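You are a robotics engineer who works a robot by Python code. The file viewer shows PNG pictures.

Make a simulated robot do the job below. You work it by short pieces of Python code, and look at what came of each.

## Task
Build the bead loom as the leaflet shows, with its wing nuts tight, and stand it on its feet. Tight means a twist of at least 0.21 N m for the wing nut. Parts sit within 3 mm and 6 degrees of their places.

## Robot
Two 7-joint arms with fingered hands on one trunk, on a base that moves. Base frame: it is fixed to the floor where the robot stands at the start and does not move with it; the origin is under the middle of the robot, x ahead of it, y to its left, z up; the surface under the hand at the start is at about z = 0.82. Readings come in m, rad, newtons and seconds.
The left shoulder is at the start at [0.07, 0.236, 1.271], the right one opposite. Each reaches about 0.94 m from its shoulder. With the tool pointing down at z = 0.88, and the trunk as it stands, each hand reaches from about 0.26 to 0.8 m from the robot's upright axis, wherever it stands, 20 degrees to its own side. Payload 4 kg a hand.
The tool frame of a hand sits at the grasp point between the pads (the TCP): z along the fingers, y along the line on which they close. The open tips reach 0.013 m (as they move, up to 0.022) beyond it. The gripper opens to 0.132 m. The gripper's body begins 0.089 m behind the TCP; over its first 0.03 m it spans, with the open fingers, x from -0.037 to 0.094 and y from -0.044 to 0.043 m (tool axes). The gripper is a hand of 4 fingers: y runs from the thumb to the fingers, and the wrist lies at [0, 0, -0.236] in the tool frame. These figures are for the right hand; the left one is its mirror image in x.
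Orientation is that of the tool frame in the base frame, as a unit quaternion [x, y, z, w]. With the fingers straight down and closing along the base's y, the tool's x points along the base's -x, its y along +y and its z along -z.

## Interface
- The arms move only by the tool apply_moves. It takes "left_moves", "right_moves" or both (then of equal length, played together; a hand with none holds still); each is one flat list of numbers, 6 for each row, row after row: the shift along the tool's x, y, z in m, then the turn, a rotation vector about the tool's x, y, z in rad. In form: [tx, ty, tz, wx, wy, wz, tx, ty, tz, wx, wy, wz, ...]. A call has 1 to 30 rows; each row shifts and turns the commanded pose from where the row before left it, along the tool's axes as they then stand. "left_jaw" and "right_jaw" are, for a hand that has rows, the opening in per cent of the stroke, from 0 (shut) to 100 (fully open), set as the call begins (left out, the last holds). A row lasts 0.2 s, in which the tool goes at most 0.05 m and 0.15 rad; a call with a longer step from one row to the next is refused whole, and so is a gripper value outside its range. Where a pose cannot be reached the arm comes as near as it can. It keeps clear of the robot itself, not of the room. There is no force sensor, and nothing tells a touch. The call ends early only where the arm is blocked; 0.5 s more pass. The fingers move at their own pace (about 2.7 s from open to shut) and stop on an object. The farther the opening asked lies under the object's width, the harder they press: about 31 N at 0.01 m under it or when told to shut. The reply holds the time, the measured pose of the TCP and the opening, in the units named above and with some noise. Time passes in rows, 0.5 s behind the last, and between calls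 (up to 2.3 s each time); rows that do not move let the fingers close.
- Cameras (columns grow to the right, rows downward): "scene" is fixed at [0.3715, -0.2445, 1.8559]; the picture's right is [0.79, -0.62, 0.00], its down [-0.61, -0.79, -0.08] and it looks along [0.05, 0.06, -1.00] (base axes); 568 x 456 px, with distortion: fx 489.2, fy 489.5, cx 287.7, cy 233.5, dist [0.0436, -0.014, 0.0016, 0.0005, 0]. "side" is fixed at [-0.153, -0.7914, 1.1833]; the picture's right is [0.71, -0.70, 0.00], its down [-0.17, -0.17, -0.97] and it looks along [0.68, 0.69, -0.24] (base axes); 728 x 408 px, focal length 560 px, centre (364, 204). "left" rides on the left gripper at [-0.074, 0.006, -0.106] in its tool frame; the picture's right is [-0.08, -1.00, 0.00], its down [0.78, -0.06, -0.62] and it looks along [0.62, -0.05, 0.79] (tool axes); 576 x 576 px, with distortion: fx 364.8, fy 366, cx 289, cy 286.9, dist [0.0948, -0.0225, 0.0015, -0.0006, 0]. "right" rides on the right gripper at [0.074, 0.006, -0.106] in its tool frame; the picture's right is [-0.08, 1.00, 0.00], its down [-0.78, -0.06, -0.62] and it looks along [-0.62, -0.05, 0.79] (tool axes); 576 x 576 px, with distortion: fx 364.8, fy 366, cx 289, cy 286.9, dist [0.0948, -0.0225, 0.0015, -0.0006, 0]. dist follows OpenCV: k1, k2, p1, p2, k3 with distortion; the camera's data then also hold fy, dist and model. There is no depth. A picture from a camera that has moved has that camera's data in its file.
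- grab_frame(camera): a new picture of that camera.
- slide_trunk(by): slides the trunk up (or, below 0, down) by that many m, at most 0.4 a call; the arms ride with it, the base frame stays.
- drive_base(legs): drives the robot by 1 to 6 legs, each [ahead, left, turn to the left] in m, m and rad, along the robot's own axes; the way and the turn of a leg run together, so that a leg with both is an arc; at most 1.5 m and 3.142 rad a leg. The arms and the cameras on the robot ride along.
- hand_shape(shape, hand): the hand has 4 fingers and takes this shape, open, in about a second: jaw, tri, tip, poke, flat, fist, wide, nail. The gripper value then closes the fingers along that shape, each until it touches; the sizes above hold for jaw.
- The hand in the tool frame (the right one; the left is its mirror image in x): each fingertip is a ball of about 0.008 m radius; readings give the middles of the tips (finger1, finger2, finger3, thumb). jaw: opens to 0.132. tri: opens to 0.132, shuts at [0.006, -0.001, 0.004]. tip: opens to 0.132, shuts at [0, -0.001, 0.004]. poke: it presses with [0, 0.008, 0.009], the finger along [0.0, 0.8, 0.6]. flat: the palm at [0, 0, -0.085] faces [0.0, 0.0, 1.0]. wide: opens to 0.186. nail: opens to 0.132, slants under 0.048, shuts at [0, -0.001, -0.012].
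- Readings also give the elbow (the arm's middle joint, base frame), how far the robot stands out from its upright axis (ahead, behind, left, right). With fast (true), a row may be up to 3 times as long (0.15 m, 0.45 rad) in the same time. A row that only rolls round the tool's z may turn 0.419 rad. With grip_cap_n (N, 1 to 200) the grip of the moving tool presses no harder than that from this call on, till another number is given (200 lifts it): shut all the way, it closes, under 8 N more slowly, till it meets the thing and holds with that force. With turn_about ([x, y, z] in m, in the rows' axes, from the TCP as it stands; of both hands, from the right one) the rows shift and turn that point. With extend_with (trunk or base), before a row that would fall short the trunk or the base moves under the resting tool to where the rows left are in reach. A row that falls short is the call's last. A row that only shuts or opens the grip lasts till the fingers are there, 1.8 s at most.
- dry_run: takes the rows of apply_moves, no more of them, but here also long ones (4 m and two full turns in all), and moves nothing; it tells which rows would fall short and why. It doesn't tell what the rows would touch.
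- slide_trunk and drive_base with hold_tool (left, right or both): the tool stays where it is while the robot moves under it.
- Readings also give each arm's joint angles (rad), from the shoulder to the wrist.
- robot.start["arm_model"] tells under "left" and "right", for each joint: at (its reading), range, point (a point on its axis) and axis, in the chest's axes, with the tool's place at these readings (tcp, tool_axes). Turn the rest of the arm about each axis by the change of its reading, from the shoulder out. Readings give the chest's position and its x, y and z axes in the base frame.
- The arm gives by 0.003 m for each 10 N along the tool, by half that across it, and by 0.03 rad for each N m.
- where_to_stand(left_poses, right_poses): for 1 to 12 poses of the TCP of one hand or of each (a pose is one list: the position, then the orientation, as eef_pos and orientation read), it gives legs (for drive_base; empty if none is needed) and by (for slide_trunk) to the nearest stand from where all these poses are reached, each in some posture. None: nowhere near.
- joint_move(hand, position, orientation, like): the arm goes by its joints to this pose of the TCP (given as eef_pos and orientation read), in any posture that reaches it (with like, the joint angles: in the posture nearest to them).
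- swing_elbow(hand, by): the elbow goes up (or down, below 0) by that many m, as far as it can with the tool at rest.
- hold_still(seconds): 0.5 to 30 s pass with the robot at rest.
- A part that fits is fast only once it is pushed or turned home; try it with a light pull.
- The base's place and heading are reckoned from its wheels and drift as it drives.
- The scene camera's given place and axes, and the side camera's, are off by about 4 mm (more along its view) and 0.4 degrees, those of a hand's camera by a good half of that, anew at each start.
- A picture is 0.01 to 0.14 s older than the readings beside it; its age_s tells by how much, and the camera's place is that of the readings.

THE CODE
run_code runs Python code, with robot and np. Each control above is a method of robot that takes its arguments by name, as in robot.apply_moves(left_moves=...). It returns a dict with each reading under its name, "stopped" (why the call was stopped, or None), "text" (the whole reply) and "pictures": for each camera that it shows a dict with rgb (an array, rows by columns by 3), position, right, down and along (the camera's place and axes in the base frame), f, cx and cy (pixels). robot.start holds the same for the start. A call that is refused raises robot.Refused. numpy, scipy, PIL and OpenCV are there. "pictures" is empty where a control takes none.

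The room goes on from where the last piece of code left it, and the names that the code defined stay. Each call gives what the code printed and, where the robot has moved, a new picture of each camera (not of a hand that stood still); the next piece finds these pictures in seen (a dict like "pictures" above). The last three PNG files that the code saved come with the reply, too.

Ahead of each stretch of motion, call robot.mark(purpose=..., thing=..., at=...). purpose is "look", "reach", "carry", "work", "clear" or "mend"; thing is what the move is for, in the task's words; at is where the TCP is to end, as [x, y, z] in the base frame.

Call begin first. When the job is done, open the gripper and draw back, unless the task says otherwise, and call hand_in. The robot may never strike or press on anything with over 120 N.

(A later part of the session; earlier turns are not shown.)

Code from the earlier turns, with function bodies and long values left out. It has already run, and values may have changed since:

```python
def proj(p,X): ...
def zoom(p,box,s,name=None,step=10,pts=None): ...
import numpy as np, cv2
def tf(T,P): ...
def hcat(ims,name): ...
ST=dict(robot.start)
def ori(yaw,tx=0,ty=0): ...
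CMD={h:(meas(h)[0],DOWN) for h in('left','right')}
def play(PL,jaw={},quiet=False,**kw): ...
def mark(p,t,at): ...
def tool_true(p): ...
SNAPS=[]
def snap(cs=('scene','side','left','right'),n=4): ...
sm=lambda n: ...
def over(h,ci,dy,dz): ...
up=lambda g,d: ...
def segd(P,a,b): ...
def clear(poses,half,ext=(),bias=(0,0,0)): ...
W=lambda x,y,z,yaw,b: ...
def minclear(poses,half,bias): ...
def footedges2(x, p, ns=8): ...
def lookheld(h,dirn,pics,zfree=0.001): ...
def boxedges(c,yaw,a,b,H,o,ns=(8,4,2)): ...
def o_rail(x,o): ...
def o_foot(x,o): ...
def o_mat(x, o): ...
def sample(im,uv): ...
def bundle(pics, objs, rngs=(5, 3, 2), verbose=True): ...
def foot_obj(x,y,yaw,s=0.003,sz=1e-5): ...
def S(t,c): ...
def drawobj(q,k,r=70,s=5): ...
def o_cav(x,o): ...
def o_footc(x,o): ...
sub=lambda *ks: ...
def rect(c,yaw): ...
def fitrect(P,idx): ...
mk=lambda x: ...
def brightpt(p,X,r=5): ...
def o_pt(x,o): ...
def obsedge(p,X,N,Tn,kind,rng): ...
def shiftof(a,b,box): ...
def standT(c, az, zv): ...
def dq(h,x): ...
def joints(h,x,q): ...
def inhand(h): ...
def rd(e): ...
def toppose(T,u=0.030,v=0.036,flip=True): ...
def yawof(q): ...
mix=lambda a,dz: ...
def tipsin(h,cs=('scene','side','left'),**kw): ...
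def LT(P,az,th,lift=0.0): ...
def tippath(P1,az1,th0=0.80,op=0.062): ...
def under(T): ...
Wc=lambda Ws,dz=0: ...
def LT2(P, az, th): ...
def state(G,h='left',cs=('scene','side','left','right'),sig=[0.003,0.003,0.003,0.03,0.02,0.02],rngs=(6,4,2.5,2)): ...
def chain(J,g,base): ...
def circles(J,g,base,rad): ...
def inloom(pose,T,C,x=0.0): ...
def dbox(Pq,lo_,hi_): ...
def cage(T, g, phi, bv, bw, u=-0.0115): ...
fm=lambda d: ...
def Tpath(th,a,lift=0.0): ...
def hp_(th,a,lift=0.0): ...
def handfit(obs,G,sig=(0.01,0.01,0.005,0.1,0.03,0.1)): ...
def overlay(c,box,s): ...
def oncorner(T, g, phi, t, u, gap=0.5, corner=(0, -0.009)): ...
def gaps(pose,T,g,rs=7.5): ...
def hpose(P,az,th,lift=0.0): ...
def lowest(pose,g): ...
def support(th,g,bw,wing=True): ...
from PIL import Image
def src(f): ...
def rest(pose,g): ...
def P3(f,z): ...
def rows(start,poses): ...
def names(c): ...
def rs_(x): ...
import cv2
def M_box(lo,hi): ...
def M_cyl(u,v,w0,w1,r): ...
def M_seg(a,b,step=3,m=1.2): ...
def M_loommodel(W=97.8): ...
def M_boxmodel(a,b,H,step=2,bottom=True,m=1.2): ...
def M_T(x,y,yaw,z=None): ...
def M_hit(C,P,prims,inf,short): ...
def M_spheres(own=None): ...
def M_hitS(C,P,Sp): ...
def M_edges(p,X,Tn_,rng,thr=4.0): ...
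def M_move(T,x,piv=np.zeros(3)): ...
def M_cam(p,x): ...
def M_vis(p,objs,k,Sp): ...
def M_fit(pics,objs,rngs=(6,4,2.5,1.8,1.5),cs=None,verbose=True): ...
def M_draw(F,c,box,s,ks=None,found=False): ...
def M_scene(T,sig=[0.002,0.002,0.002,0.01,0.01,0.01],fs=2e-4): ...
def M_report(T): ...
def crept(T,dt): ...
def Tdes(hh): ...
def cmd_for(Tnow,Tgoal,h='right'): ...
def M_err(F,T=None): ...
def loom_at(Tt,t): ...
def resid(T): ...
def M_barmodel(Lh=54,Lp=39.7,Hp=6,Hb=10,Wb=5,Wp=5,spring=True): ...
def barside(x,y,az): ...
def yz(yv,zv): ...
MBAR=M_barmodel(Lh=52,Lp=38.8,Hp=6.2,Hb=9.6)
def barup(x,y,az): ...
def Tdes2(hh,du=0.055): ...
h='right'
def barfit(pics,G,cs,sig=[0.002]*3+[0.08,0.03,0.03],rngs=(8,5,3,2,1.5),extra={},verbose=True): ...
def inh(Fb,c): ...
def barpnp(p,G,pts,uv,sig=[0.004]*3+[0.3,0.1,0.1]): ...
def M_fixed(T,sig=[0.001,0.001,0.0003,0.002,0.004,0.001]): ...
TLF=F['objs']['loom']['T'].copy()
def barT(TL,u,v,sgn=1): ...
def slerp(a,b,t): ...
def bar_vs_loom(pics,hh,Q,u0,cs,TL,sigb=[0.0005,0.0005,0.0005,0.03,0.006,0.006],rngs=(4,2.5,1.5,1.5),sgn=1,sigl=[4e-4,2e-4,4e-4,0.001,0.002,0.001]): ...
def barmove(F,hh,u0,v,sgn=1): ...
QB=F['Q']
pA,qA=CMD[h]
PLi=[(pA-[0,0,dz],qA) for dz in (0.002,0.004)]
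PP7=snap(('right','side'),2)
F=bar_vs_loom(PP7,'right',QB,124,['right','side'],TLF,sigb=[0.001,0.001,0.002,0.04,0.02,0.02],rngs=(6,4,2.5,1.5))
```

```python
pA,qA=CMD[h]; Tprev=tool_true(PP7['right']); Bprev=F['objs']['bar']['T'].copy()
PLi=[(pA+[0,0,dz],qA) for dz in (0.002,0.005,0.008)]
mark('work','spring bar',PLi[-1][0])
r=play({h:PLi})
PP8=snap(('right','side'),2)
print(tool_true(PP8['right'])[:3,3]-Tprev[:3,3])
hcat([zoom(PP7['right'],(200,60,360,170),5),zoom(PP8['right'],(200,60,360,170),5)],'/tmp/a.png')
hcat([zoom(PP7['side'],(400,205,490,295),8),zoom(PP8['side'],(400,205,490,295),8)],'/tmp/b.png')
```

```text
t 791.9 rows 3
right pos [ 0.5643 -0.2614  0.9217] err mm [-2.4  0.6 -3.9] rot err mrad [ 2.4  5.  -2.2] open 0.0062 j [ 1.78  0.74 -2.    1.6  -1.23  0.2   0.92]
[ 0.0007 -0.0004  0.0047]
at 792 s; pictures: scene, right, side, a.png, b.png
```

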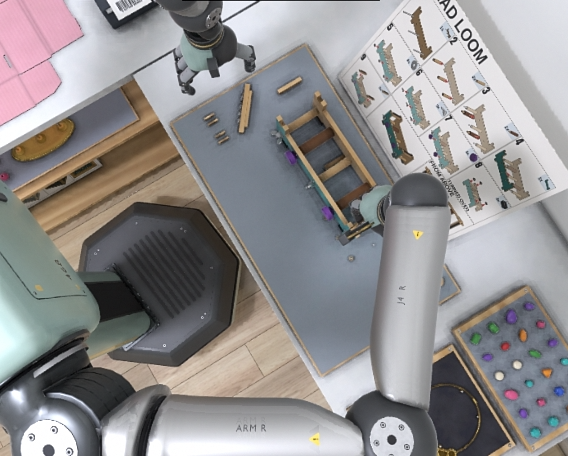

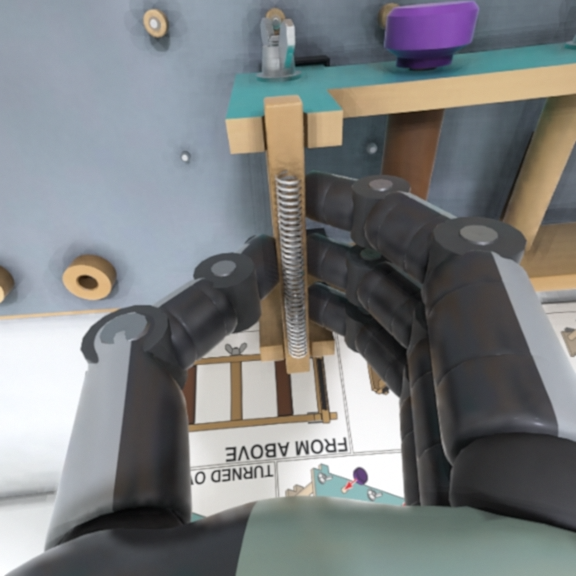

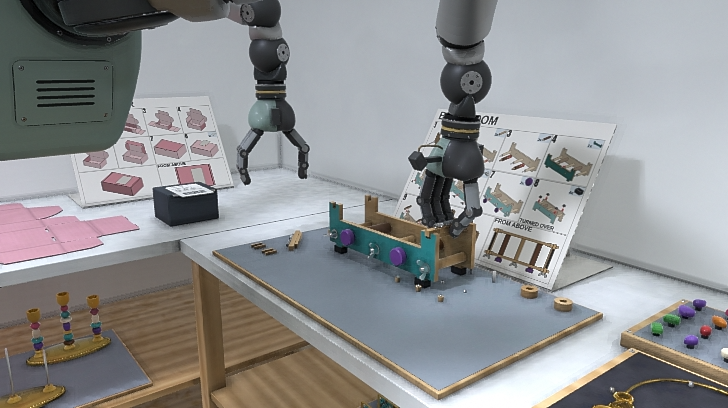

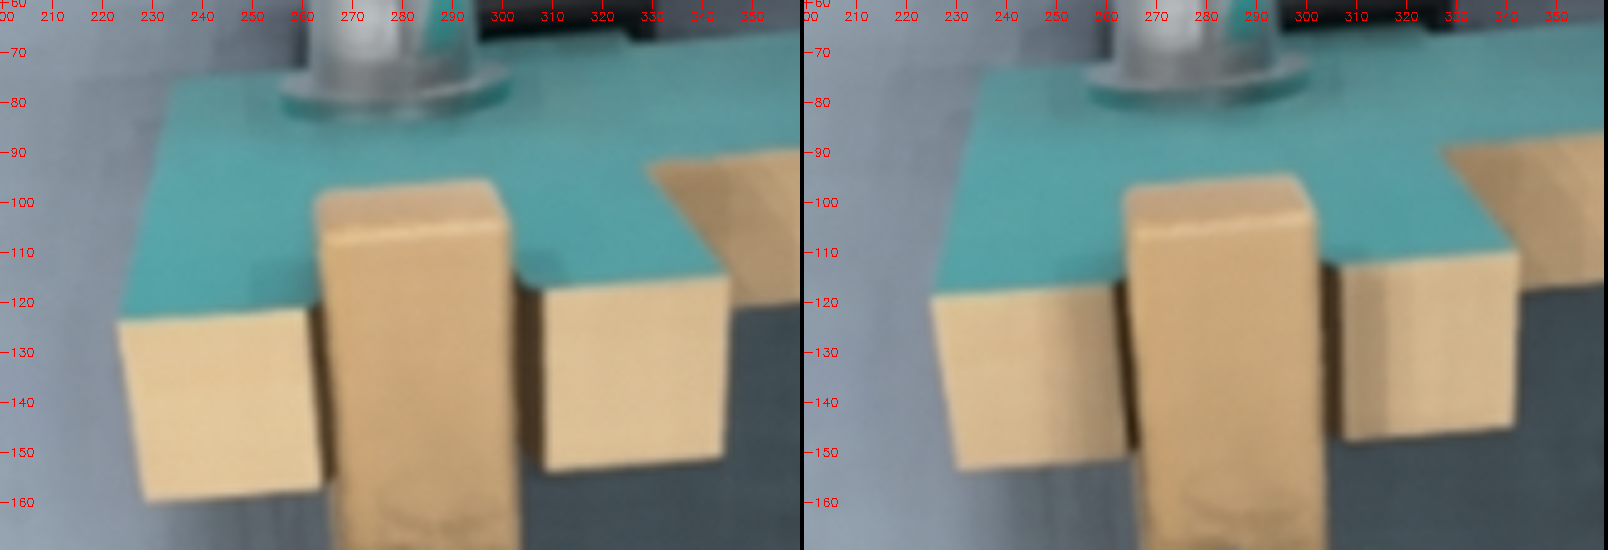

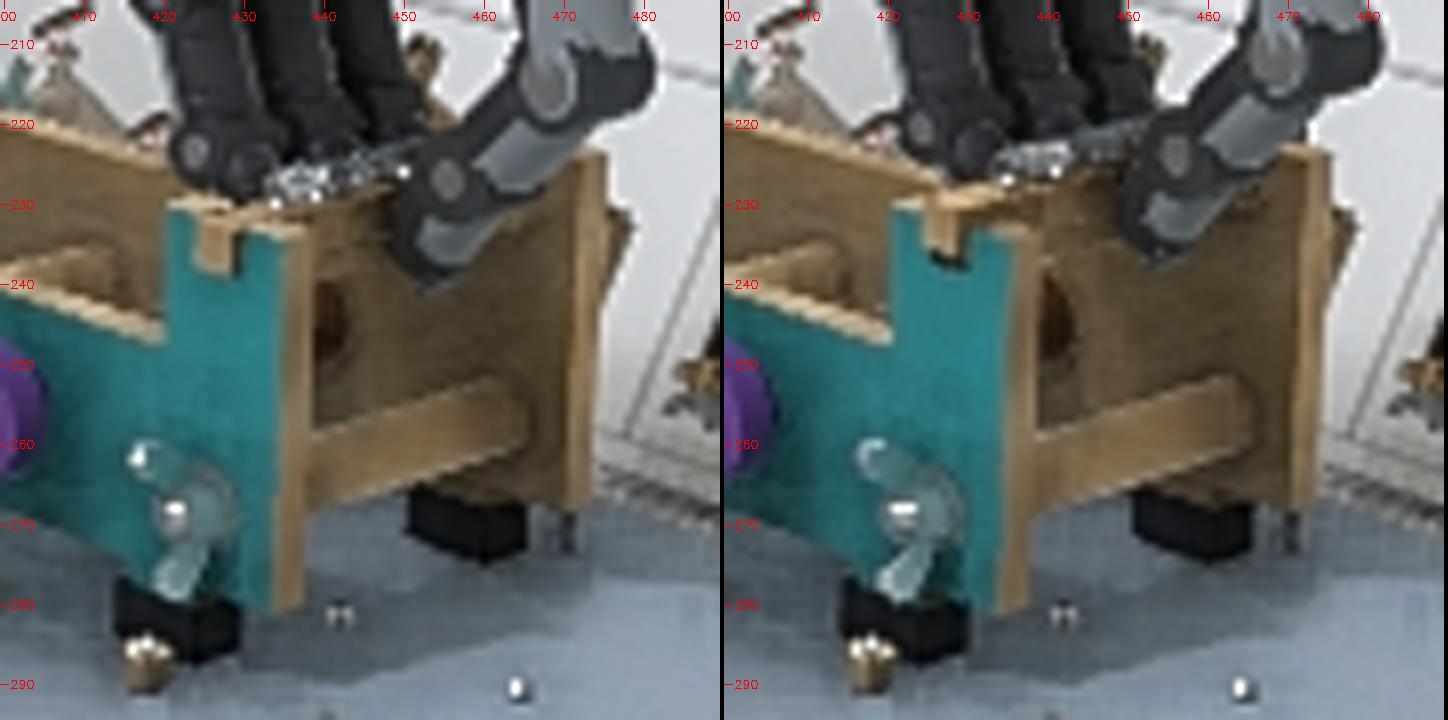

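```python
pA,qA=CMD[h]
PLi=[(pA+[0,0,dz],qA) for dz in (0.004,0.008,0.008,0.004,0.0,-0.004,-0.0075)]
mark('work','spring bar',PLi[-1][0])
r=play({h:PLi})
PP8=snap(('right','side'),2)
hcat([zoom(PP8['right'],(200,60,360,170),5),zoom(PP8['right'],(240,300,360,400),5),zoom(PP8['side'],(400,205,490,295),6)],'/tmp/a.png')
```

```text
t 793.7 rows 7
right pos [ 0.5658 -0.2618  0.9188] err mm [-0.9  0.2  0.7] rot err mrad [ 0.4  5.1 -2.2] open 0.0056 j [ 1.77  0.74 -2.    1.6  -1.22  0.19  0.92]
at 794 s; pictures: scene, right, side, a.png
```

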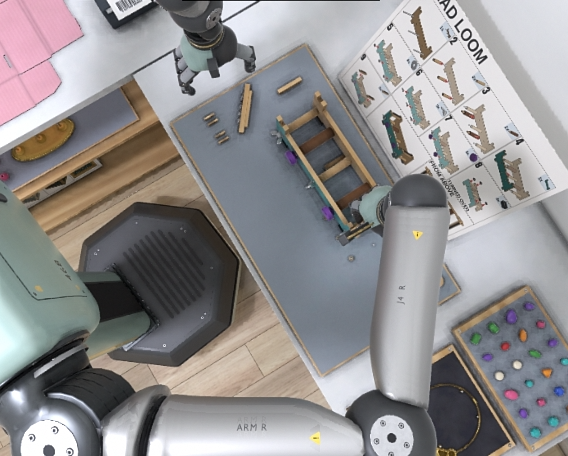

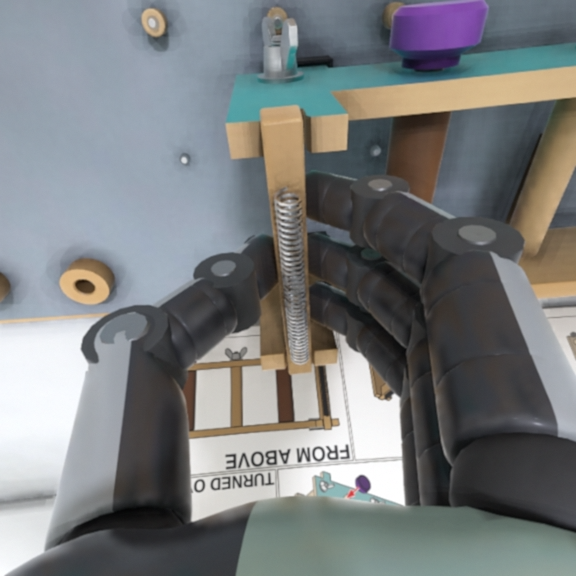

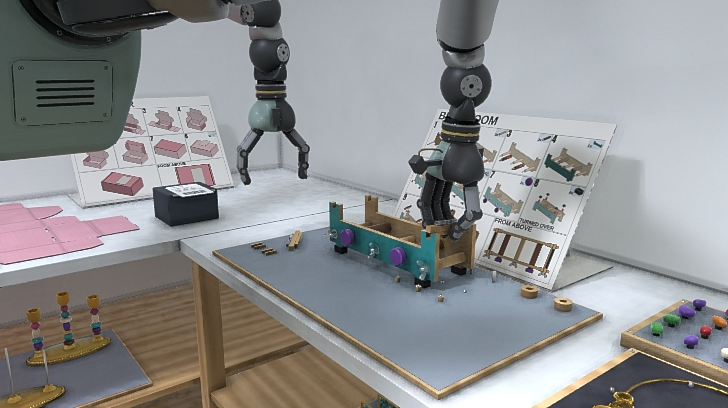

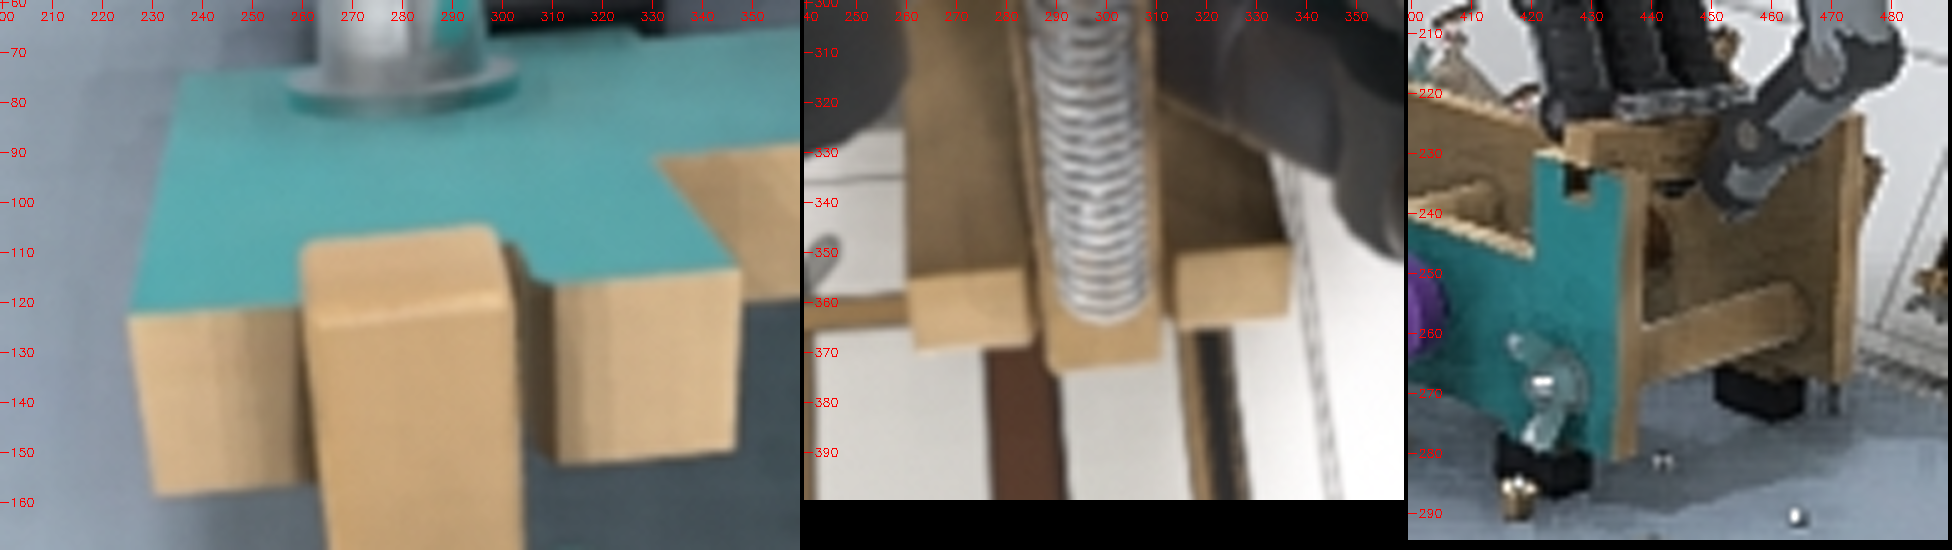

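```python
ob=M_fixed(TLF,sig=[4e-4,2e-4,4e-4,0.001,0.002,0.001])
G=M_move(barT(TLF,124.7,73.5),np.array([0,0,0,0,-0.11,0.012]))
ob['bar']=dict(T=G,m=MBAR,nofit=True,small=True)
F1=M_fit(PP8,ob,rngs=(7,4,2.5,1.5)); pc=F1['C']['right']
G=barpnp(pc,G,[(52,5,9.6),(52,-5,9.6),(52,5,0),(52,-5,0),(-52,5,9.6),(-52,-5,9.6)],[(262,124),(302,121),(260,108),(298.5,105),(288.3,374.3),(311.3,372.3)],sig=[0.002,0.003,0.003,0.1,0.05,0.05])
ob['bar']=dict(T=G,m=MBAR,sig=[0.001,0.001,0.001,0.05,0.02,0.02],small=True)
F=M_fit(F1['C'],ob,rngs=(2.5,2,1.5))
def barrep(F,u0,sgn=1):
    Bq=np.linalg.inv(F['objs']['loom']['T'])@F['objs']['bar']['T']
    e=tf(Bq,np.array([[sgn*0.0444,0,0],[-sgn*0.0444,0,0],[0,0,0]]))*1000
    print('teal end du %.2f v %.2f | wood end du %.2f v %.2f | dw %.2f | roll %.3f'%(e[0,0]-u0,e[0,1],e[1,0]-u0,e[1,1],e[2,2]+48.9,Bq[0,2]))
barrep(F,124); Q=inh(F,'right'); M_report(F['objs']['loom']['T'])
hcat([M_draw(F,'right',(200,60,360,170),5),M_draw(F,'right',(240,300,360,400),5),M_draw(F,'side',(405,205,490,260),7)],'/tmp/a.png')
```

```text
right shift [-0.2 -0.1 -0.1 -0.6 -1.3 -0.9] {'loom': (138, 0.25), 'mat': (6, 0.21)}
side shift [-0.1  0.1 -0.1  0.1  0.3  0.4] {'loom': (557, 0.19), 'mat': (51, 0.16)}
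pnp res [-1.5 -0.4  1.2 -1.3 -0.3  1.3  0.8  0.7 -0.1 -0.  -0.  -0.3]
right shift [-0.1  0.1 -0.1 -0.5 -0.4 -0.2] {'loom': (132, 0.24), 'mat': (6, 0.21), 'bar': (96, 0.21)}
side shift [-0.  -0.  -0.   0.1  0.2 -0. ] {'loom': (554, 0.19), 'mat': (52, 0.18), 'bar': (60, 0.25)}
teal end du 1.70 v 78.75 | wood end du 0.18 v 69.56 | dw 0.39 | roll -0.003
[[ 0.996  0.008 -0.091  0.473]
 [ 0.015 -0.997  0.073 -0.918]
 [-0.09  -0.074 -0.993 -1.923]]
tabs NL NR FL FR [[0.5406, -0.0251], [0.5215, -0.2443], [0.629, -0.0328], [0.61, -0.252]] h [2.5 2.4 2.5 2.4] az -0.0867
at 794 s; pictures: none, as the robot has not moved
```

```python
def barT2(TL,u0,dut,vt,duw,vw,sgn=1):
    a=np.array([u0+dut,vt,-4.5])*1e-3;b=np.array([u0+duw,vw,-93.3])*1e-3;x=(a-b)/np.linalg.norm(a-b)*sgn
    z=np.array([0,1.,0]);z-=x*(z@x);z/=np.linalg.norm(z);B=np.eye(4);B[:3,0]=x;B[:3,2]=z;B[:3,1]=np.cross(z,x);B[:3,3]=(a+b)/2;return TL@B
Bn=F['objs']['bar']['T'];TLn=F['objs']['loom']['T']
PLi=[]
for dut,vt,vw,dz in ((0.6,79.5,70.3,2.4),(-0.2,79.3,70.3,2.4),(-0.2,76,70,2.4),(0,72,69.5,2.0),(0,68.5,68.8,1.0)):
    c_=cmd_for(Bn,barT2(TLn,124,dut,vt,0,vw)); PLi.append((c_[0]+[0,0,dz*1e-3],c_[1]))
mark('mend','spring bar',PLi[-1][0])
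r=play({h:PLi})
PP8=snap(('right','side'),2)
hcat([zoom(PP8['right'],(200,60,360,190),5),zoom(PP8['right'],(240,300,360,420),5),zoom(PP8['side'],(400,205,490,295),6)],'/tmp/a.png')
```

```text
t 795.0 rows 5
right pos [ 0.5668 -0.261   0.9129] err mm [-0.5  0.1 -1. ] rot err mrad [0.7 2.5 1. ] open 0.0058 j [ 1.76  0.8  -1.99  1.72 -1.16  0.05  0.98]
at 795 s; pictures: scene, right, side, a.png
```

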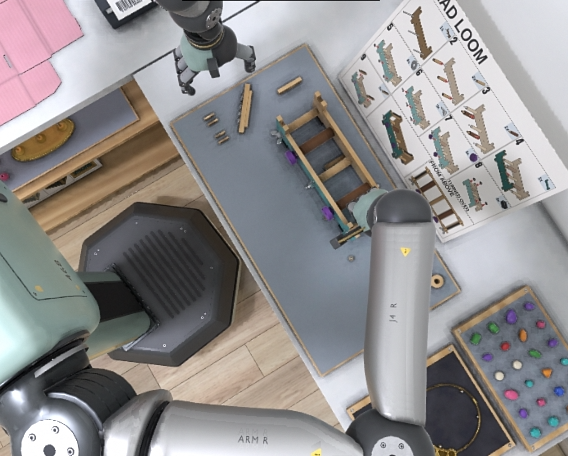

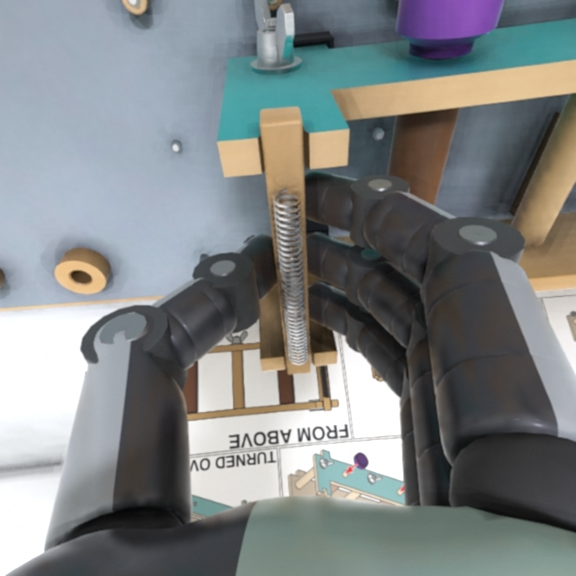

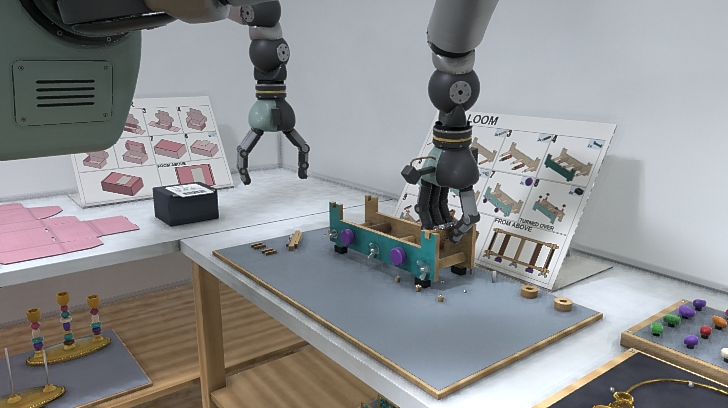

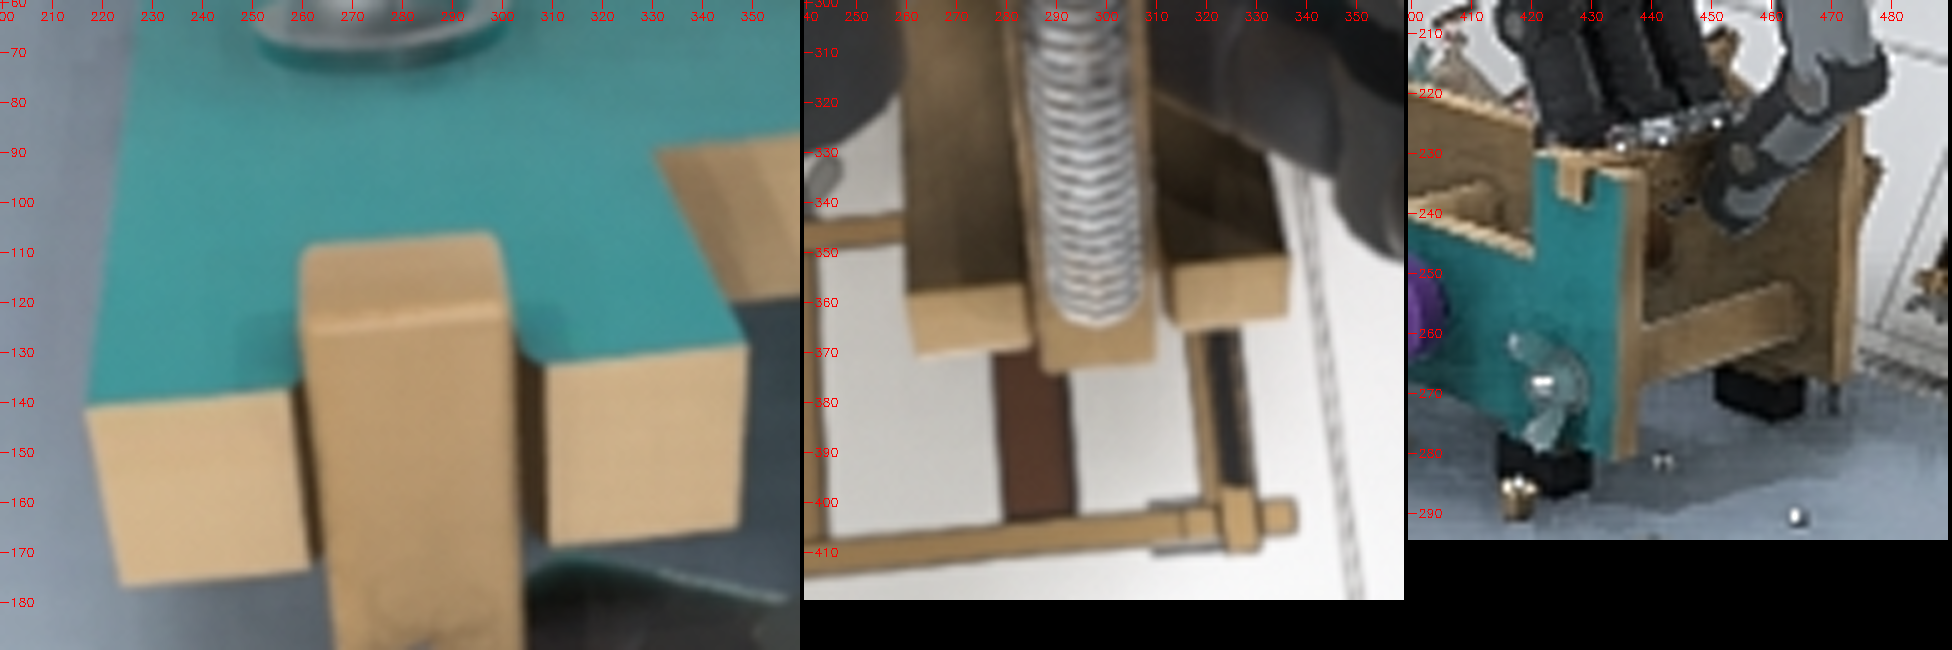

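```python
azL=np.arctan2(TLF[0,0],-TLF[1,0]); qv=ori(azL)
OFFr=tool_true(PP8['right'])[:3,3]-CMD[h][0]; print(OFFr)
OFFr=np.array([-0.0015,0.0005,-0.0017])
def overbar(u,v,w=-48.9): return tf(TLF,np.array([[u,v,w]])*1e-3)[0]
pA,qA=CMD[h]
top=overbar(124,100)-OFFr
mark('clear','spring bar',top)
r=play({h:[(pA,qA),(pA+[0,0,0.003],qA),(pA+(top-pA)*0.5,slerp(qA,qv,0.5)),(top,qv)]},{h:0.024},quiet=True,grip_cap_n=25)
mark('work','spring bar',overbar(124,91))
r=play({h:[(top,qv),(top-[0,0,0.001],qv),(top-[0,0,0.004],qv)]},{h:0.0},grip_cap_n=25)
PP8=snap(('right','side'),2)
print(np.round(tf(np.linalg.inv(TLF),tool_true(PP8['right'])[None,:3,3])*1000,1),ST['right_fingertips'])
hcat([zoom(PP8['right'],(200,60,400,400),3),zoom(PP8['side'],(400,195,490,275),8)],'/tmp/a.png')
```

```text
[-0.0018 -0.0024 -0.0005]
t 799.2 rows 3
right pos [ 0.5639 -0.2604  0.9434] err mm [-2.2  2.3  0.3] rot err mrad [ 5.9 -2.3  4.4] open 0.0001 j [ 1.83  0.7  -2.02  1.62 -1.28  0.18  0.99]
[[123.4  98.4 -48.3]] [[0.0234, -0.0013, 0.003], [-0.0007, 0.0076, 0.0066], [-0.023, 0.0018, 0.0052], [0.0, -0.0061, 0.0014]]
at 799 s; pictures: scene, right, side, a.png
```

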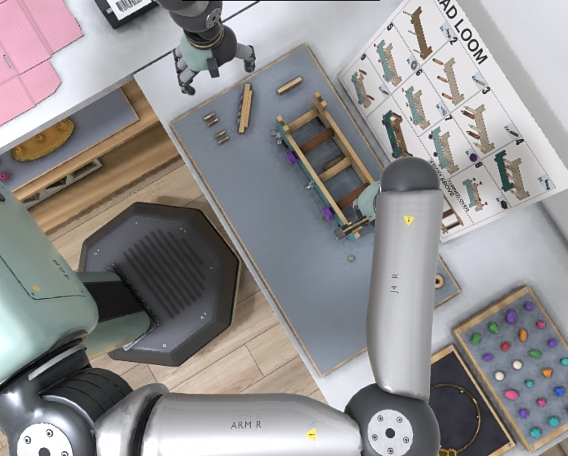

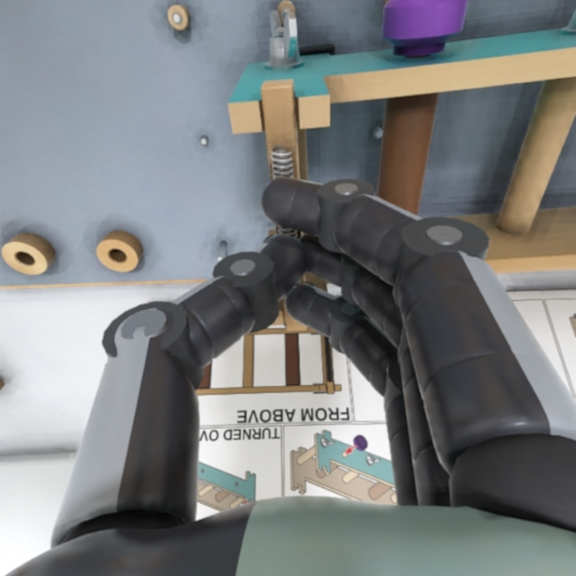

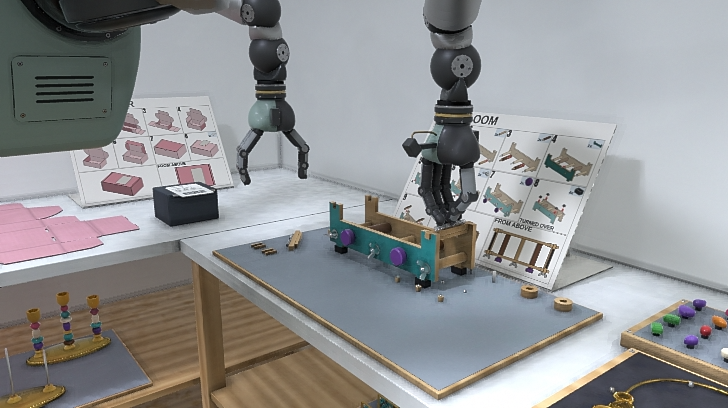

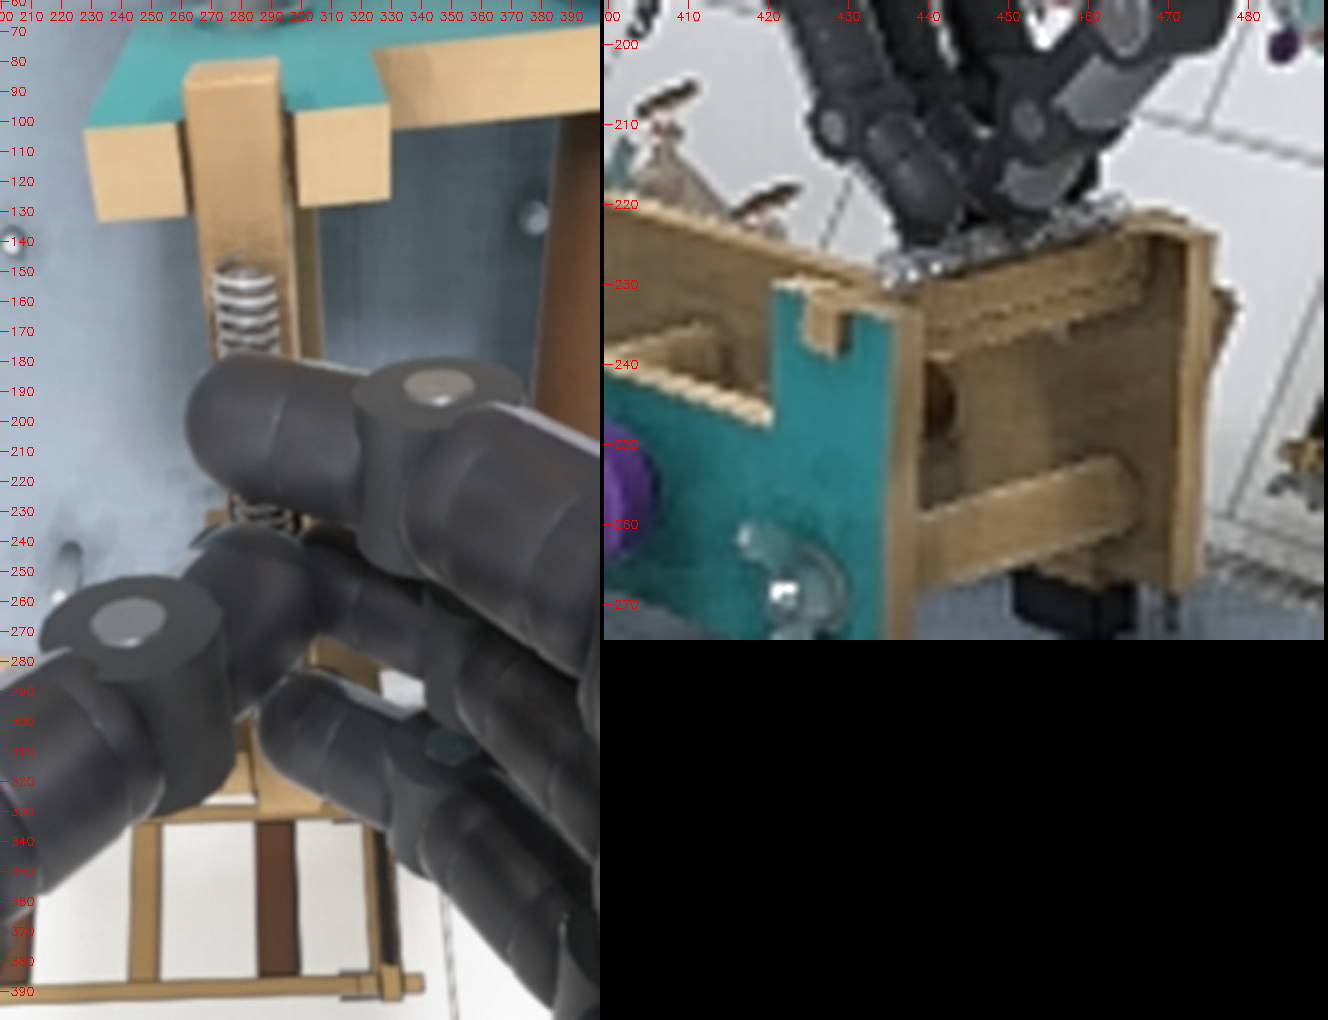

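```python
pA,qA=CMD[h]
mark('work','spring bar',overbar(124,91))
r=play({h:[(pA-[0,0,dz],qA) for dz in (0.003,0.0065,0.010,0.0135)]})
PP9=snap(('right','side'),2)
print(np.round(tf(np.linalg.inv(TLF),tool_true(PP9['right'])[None,:3,3])*1000,1),tool_true(PP9['right'])[:3,3]-CMD[h][0],ST['right_fingertips'])
hcat([zoom(PP9['right'],(200,60,400,400),3),zoom(PP9['side'],(400,195,490,295),8)],'/tmp/a.png')
```

```text
t 800.5 rows 4
right pos [ 0.5652 -0.2593  0.9414] err mm [-0.9  3.4 11.8] rot err mrad [  3.6 -10.2   4.4] open 0.0001 j [ 1.82  0.7  -2.01  1.61 -1.27  0.17  0.98]
[[120.6  94.8 -49.6]] [-0.0005  0.0038  0.0106] [[0.0237, -0.0032, 0.002], [-0.0001, 0.0069, 0.0059], [-0.0232, 0.0021, 0.0037], [0.0, -0.0062, 0.0024]]
at 801 s; pictures: scene, side, a.png
```

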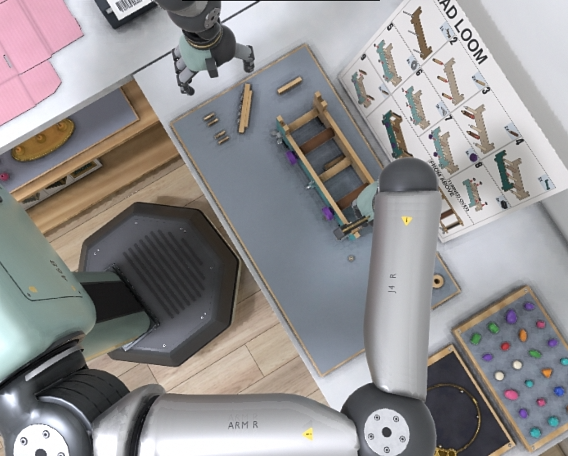

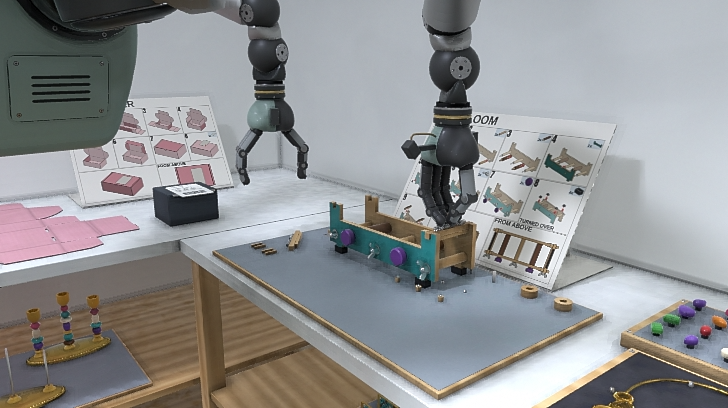

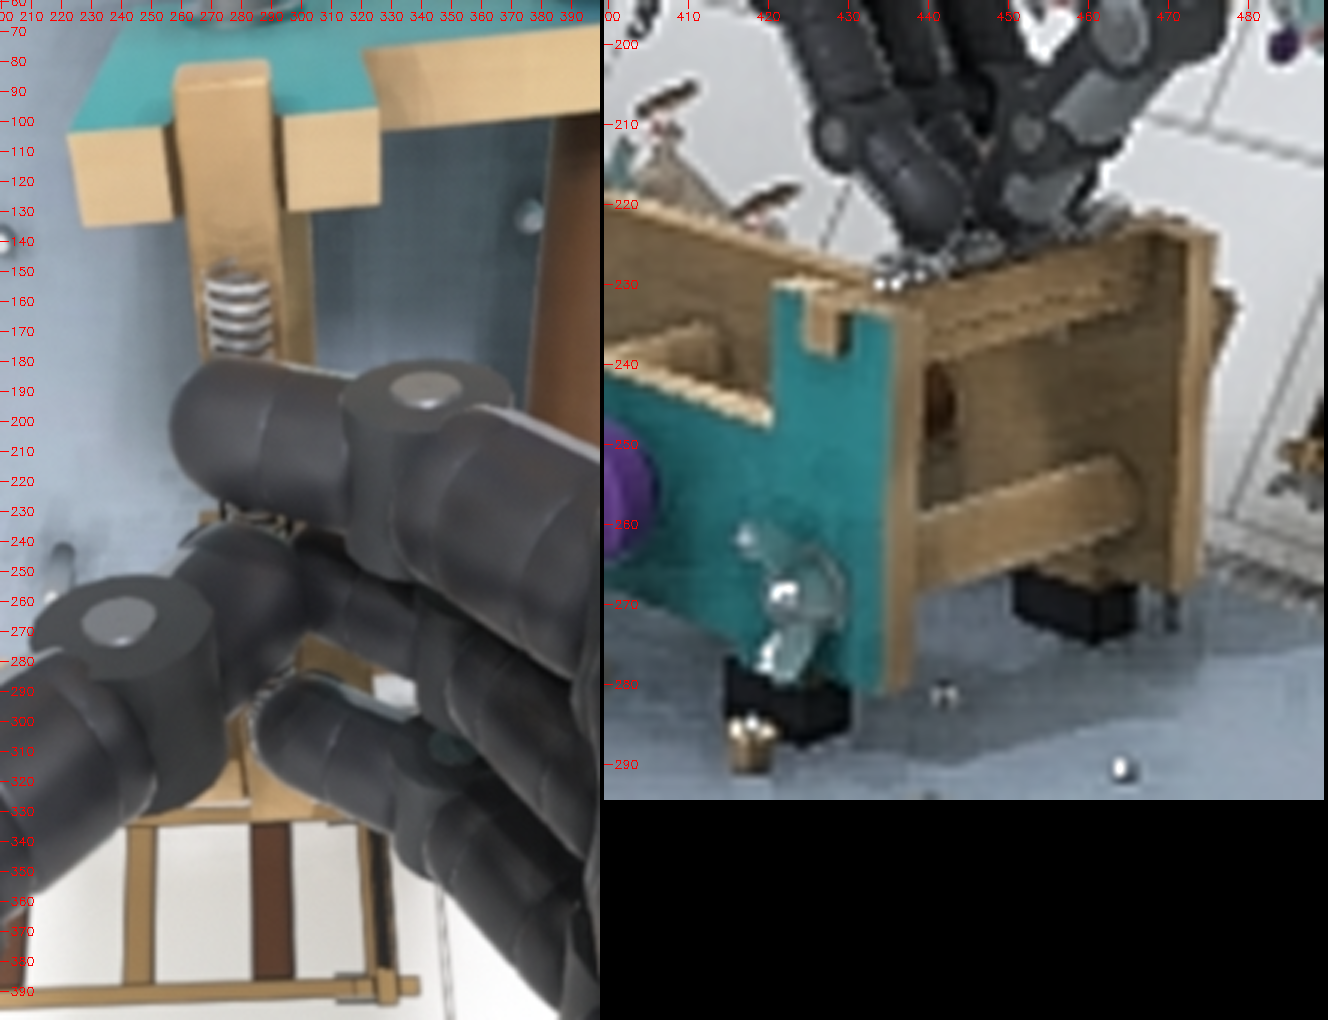

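```python
pA,qA=CMD[h]
gpb=overbar(124,77.5)-OFFr
mark('work','spring bar',overbar(124,77.5))
r=play({h:[(top-[0,0,0.009],qv),(top-[0,0,0.002],qv)]},quiet=True)
r=play({h:[(top-[0,0,0.002],qv),(top-[0,0,0.003],qv),((top+gpb)/2,qv),(gpb,qv)]},{h:0.022},quiet=True)
r=play({h:[(gpb,qv)]*2},{h:0.004},grip_cap_n=10)
PPa=snap(('right','side'),2)
r=play({h:[(gpb+[0,0,dz],qv) for dz in (0.0025,0.005,0.0075)]})
PPb=snap(('right','side'),2)
print(tool_true(PPb['right'])[:3,3]-tool_true(PPa['right'])[:3,3])
hcat([zoom(PPa['right'],(200,60,360,170),5),zoom(PPb['right'],(200,60,360,170),5)],'/tmp/a.png')
hcat([zoom(PPa['side'],(400,205,490,295),8),zoom(PPb['side'],(400,205,490,295),8)],'/tmp/b.png')
```

```text
t 804.9 rows 2
right pos [ 0.564  -0.2633  0.9236] err mm [-2.1 -0.6 -1. ] rot err mrad [2.1 1.9 2.4] open 0.0083 j [ 1.79  0.7  -2.02  1.61 -1.26  0.15  0.99]
t 806.0 rows 3
right pos [ 0.5645 -0.2626  0.9303] err mm [-1.6  0.1 -1.8] rot err mrad [2.1 1.9 2.4] open 0.0075 j [ 1.8   0.7  -2.01  1.62 -1.27  0.16  0.99]
[-0.0005 -0.0002  0.0051]
at 806 s; pictures: scene, right, side, a.png, b.png
```

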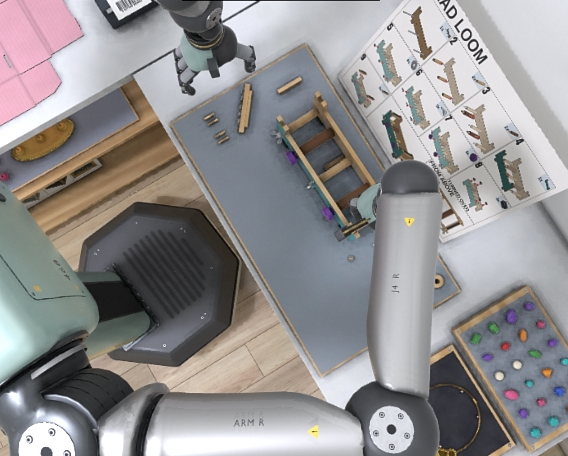

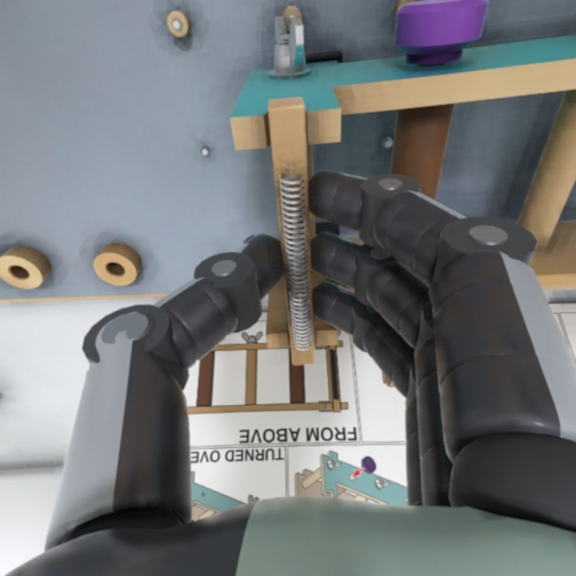

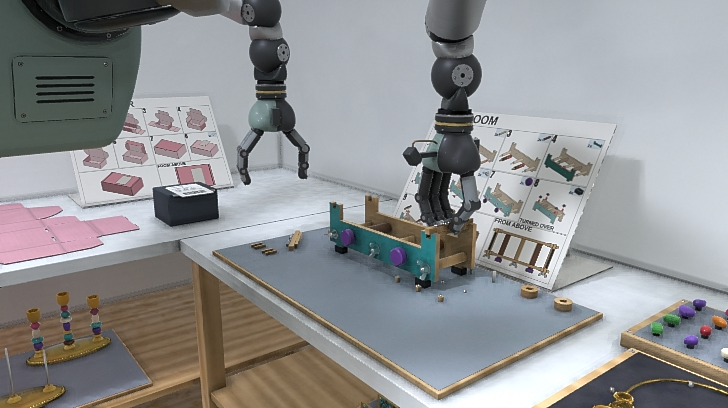

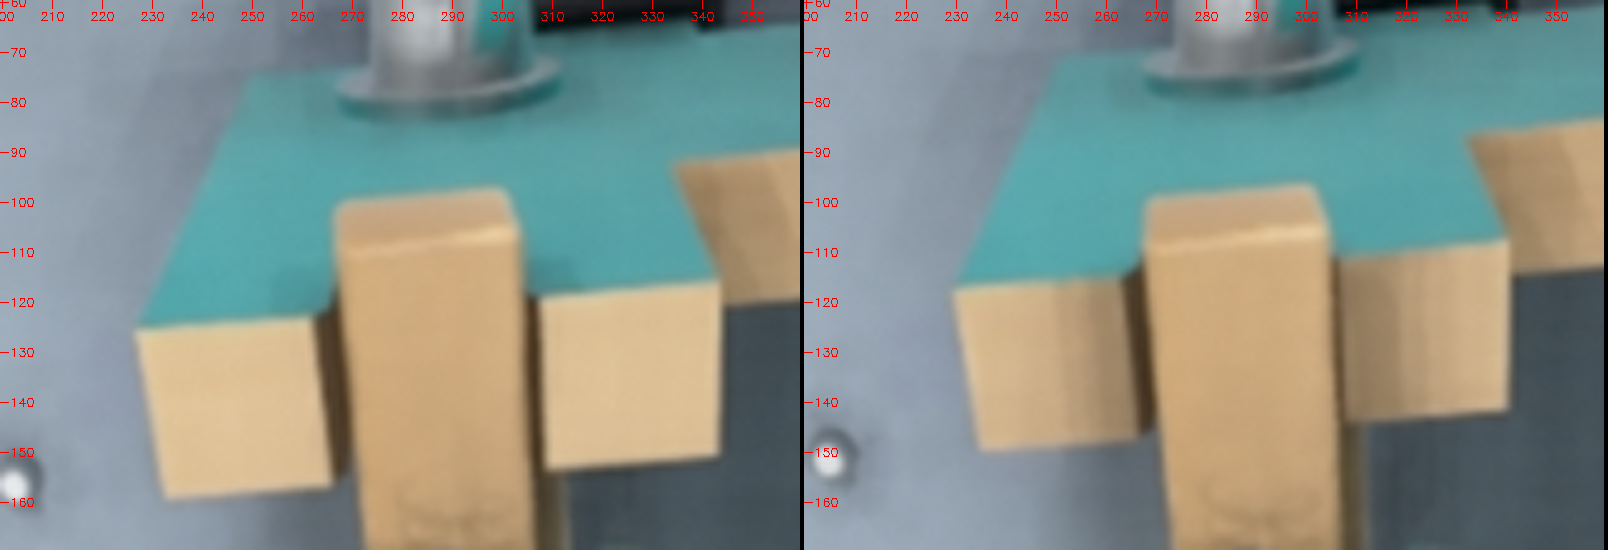

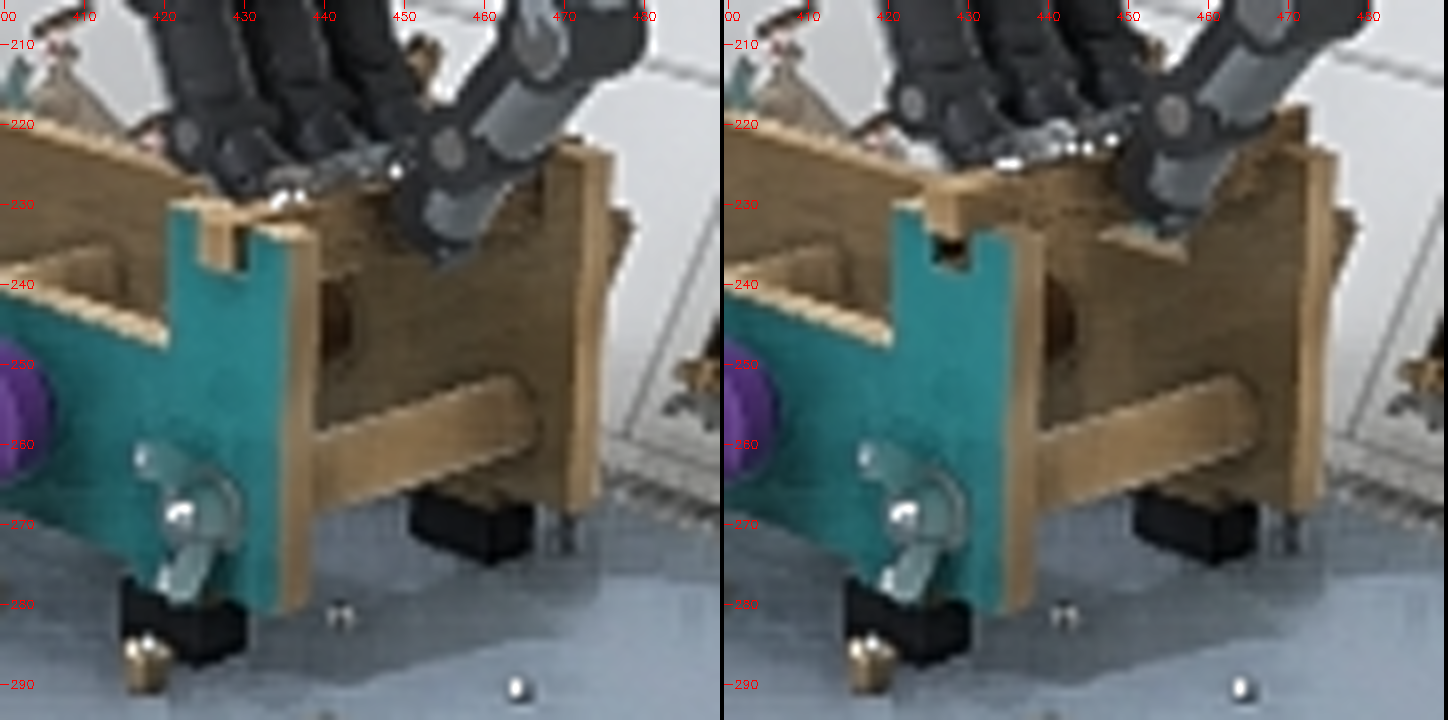

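```python
def leafpt(y,z): return np.stack([0.7169+0.114*y+0.5665*(z-0.83),y,z],-1)
def rectleaf(p,y0,y1,z0,z1,s=6000):
    ys=np.arange(y0,y1,-1/s); zs=np.arange(z1,z0,-0.87/s); Y,Z=np.meshgrid(ys,zs)
    uv=proj(p,leafpt(Y,Z).reshape(-1,3)).reshape(*Y.shape,2).astype(np.float32)
    return cv2.remap(np.asarray(p['rgb']),uv[...,0],uv[...,1],cv2.INTER_CUBIC)
cand=[]
for s_ in SNAPS:
    for c,p_ in s_[1].items():
        if c in('left','right'):
            X=leafpt(np.array([0.0,-0.08,0.0,-0.08]),np.array([0.84,0.84,0.895,0.895])); uv=proj(p_,X)
            if (uv>0).all() and (uv[:,0]<576).all() and (uv[:,1]<490).all():
                a=abs(np.cross(uv[1]-uv[0],uv[2]-uv[0])) if False else abs(np.linalg.det(np.c_[uv[1]-uv[0],uv[2]-uv[0]]))
                im=rectleaf(p_,0.0,-0.08,0.84,0.895,500); cand.append((a*(im.mean(2)>110).mean()**3,a,s_[0],c,p_))
cand.sort(key=lambda x:-x[0]); print([(round(x[0]),round(x[1]),x[2],x[3]) for x in cand[:12]])
seen_t=[];ims=[]
for x in cand:
    if all(abs(x[2]-t)>3 for t in seen_t): seen_t.append(x[2]); ims.append(rectleaf(x[4],0.015,-0.10,0.83,0.905,5500))
    if len(ims)==3: break
hcat(ims,'/tmp/a.png')
Image.fromarray(rectleaf(S(747.8,'side'),0.02,-0.41,0.83,1.09,3500)).save('/tmp/b.png')
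```

```text
[(5352, 6695, 614.6, 'left'), (3127, 9365, 658.7, 'left'), (1568, 1957, 727.1, 'right'), (1512, 1965, 696.5, 'right'), (1465, 1958, 741.0, 'right'), (1445, 1957, 745.0, 'right'), (1412, 1957, 747.8, 'right'), (1255, 1957, 727.1, 'right'), (1226, 1958, 741.0, 'right'), (1215, 1957, 745.0, 'right'), (1208, 1957, 727.1, 'right'), (1150, 1957, 747.8, 'right')]
at 806 s; pictures: a.png, b.png
```

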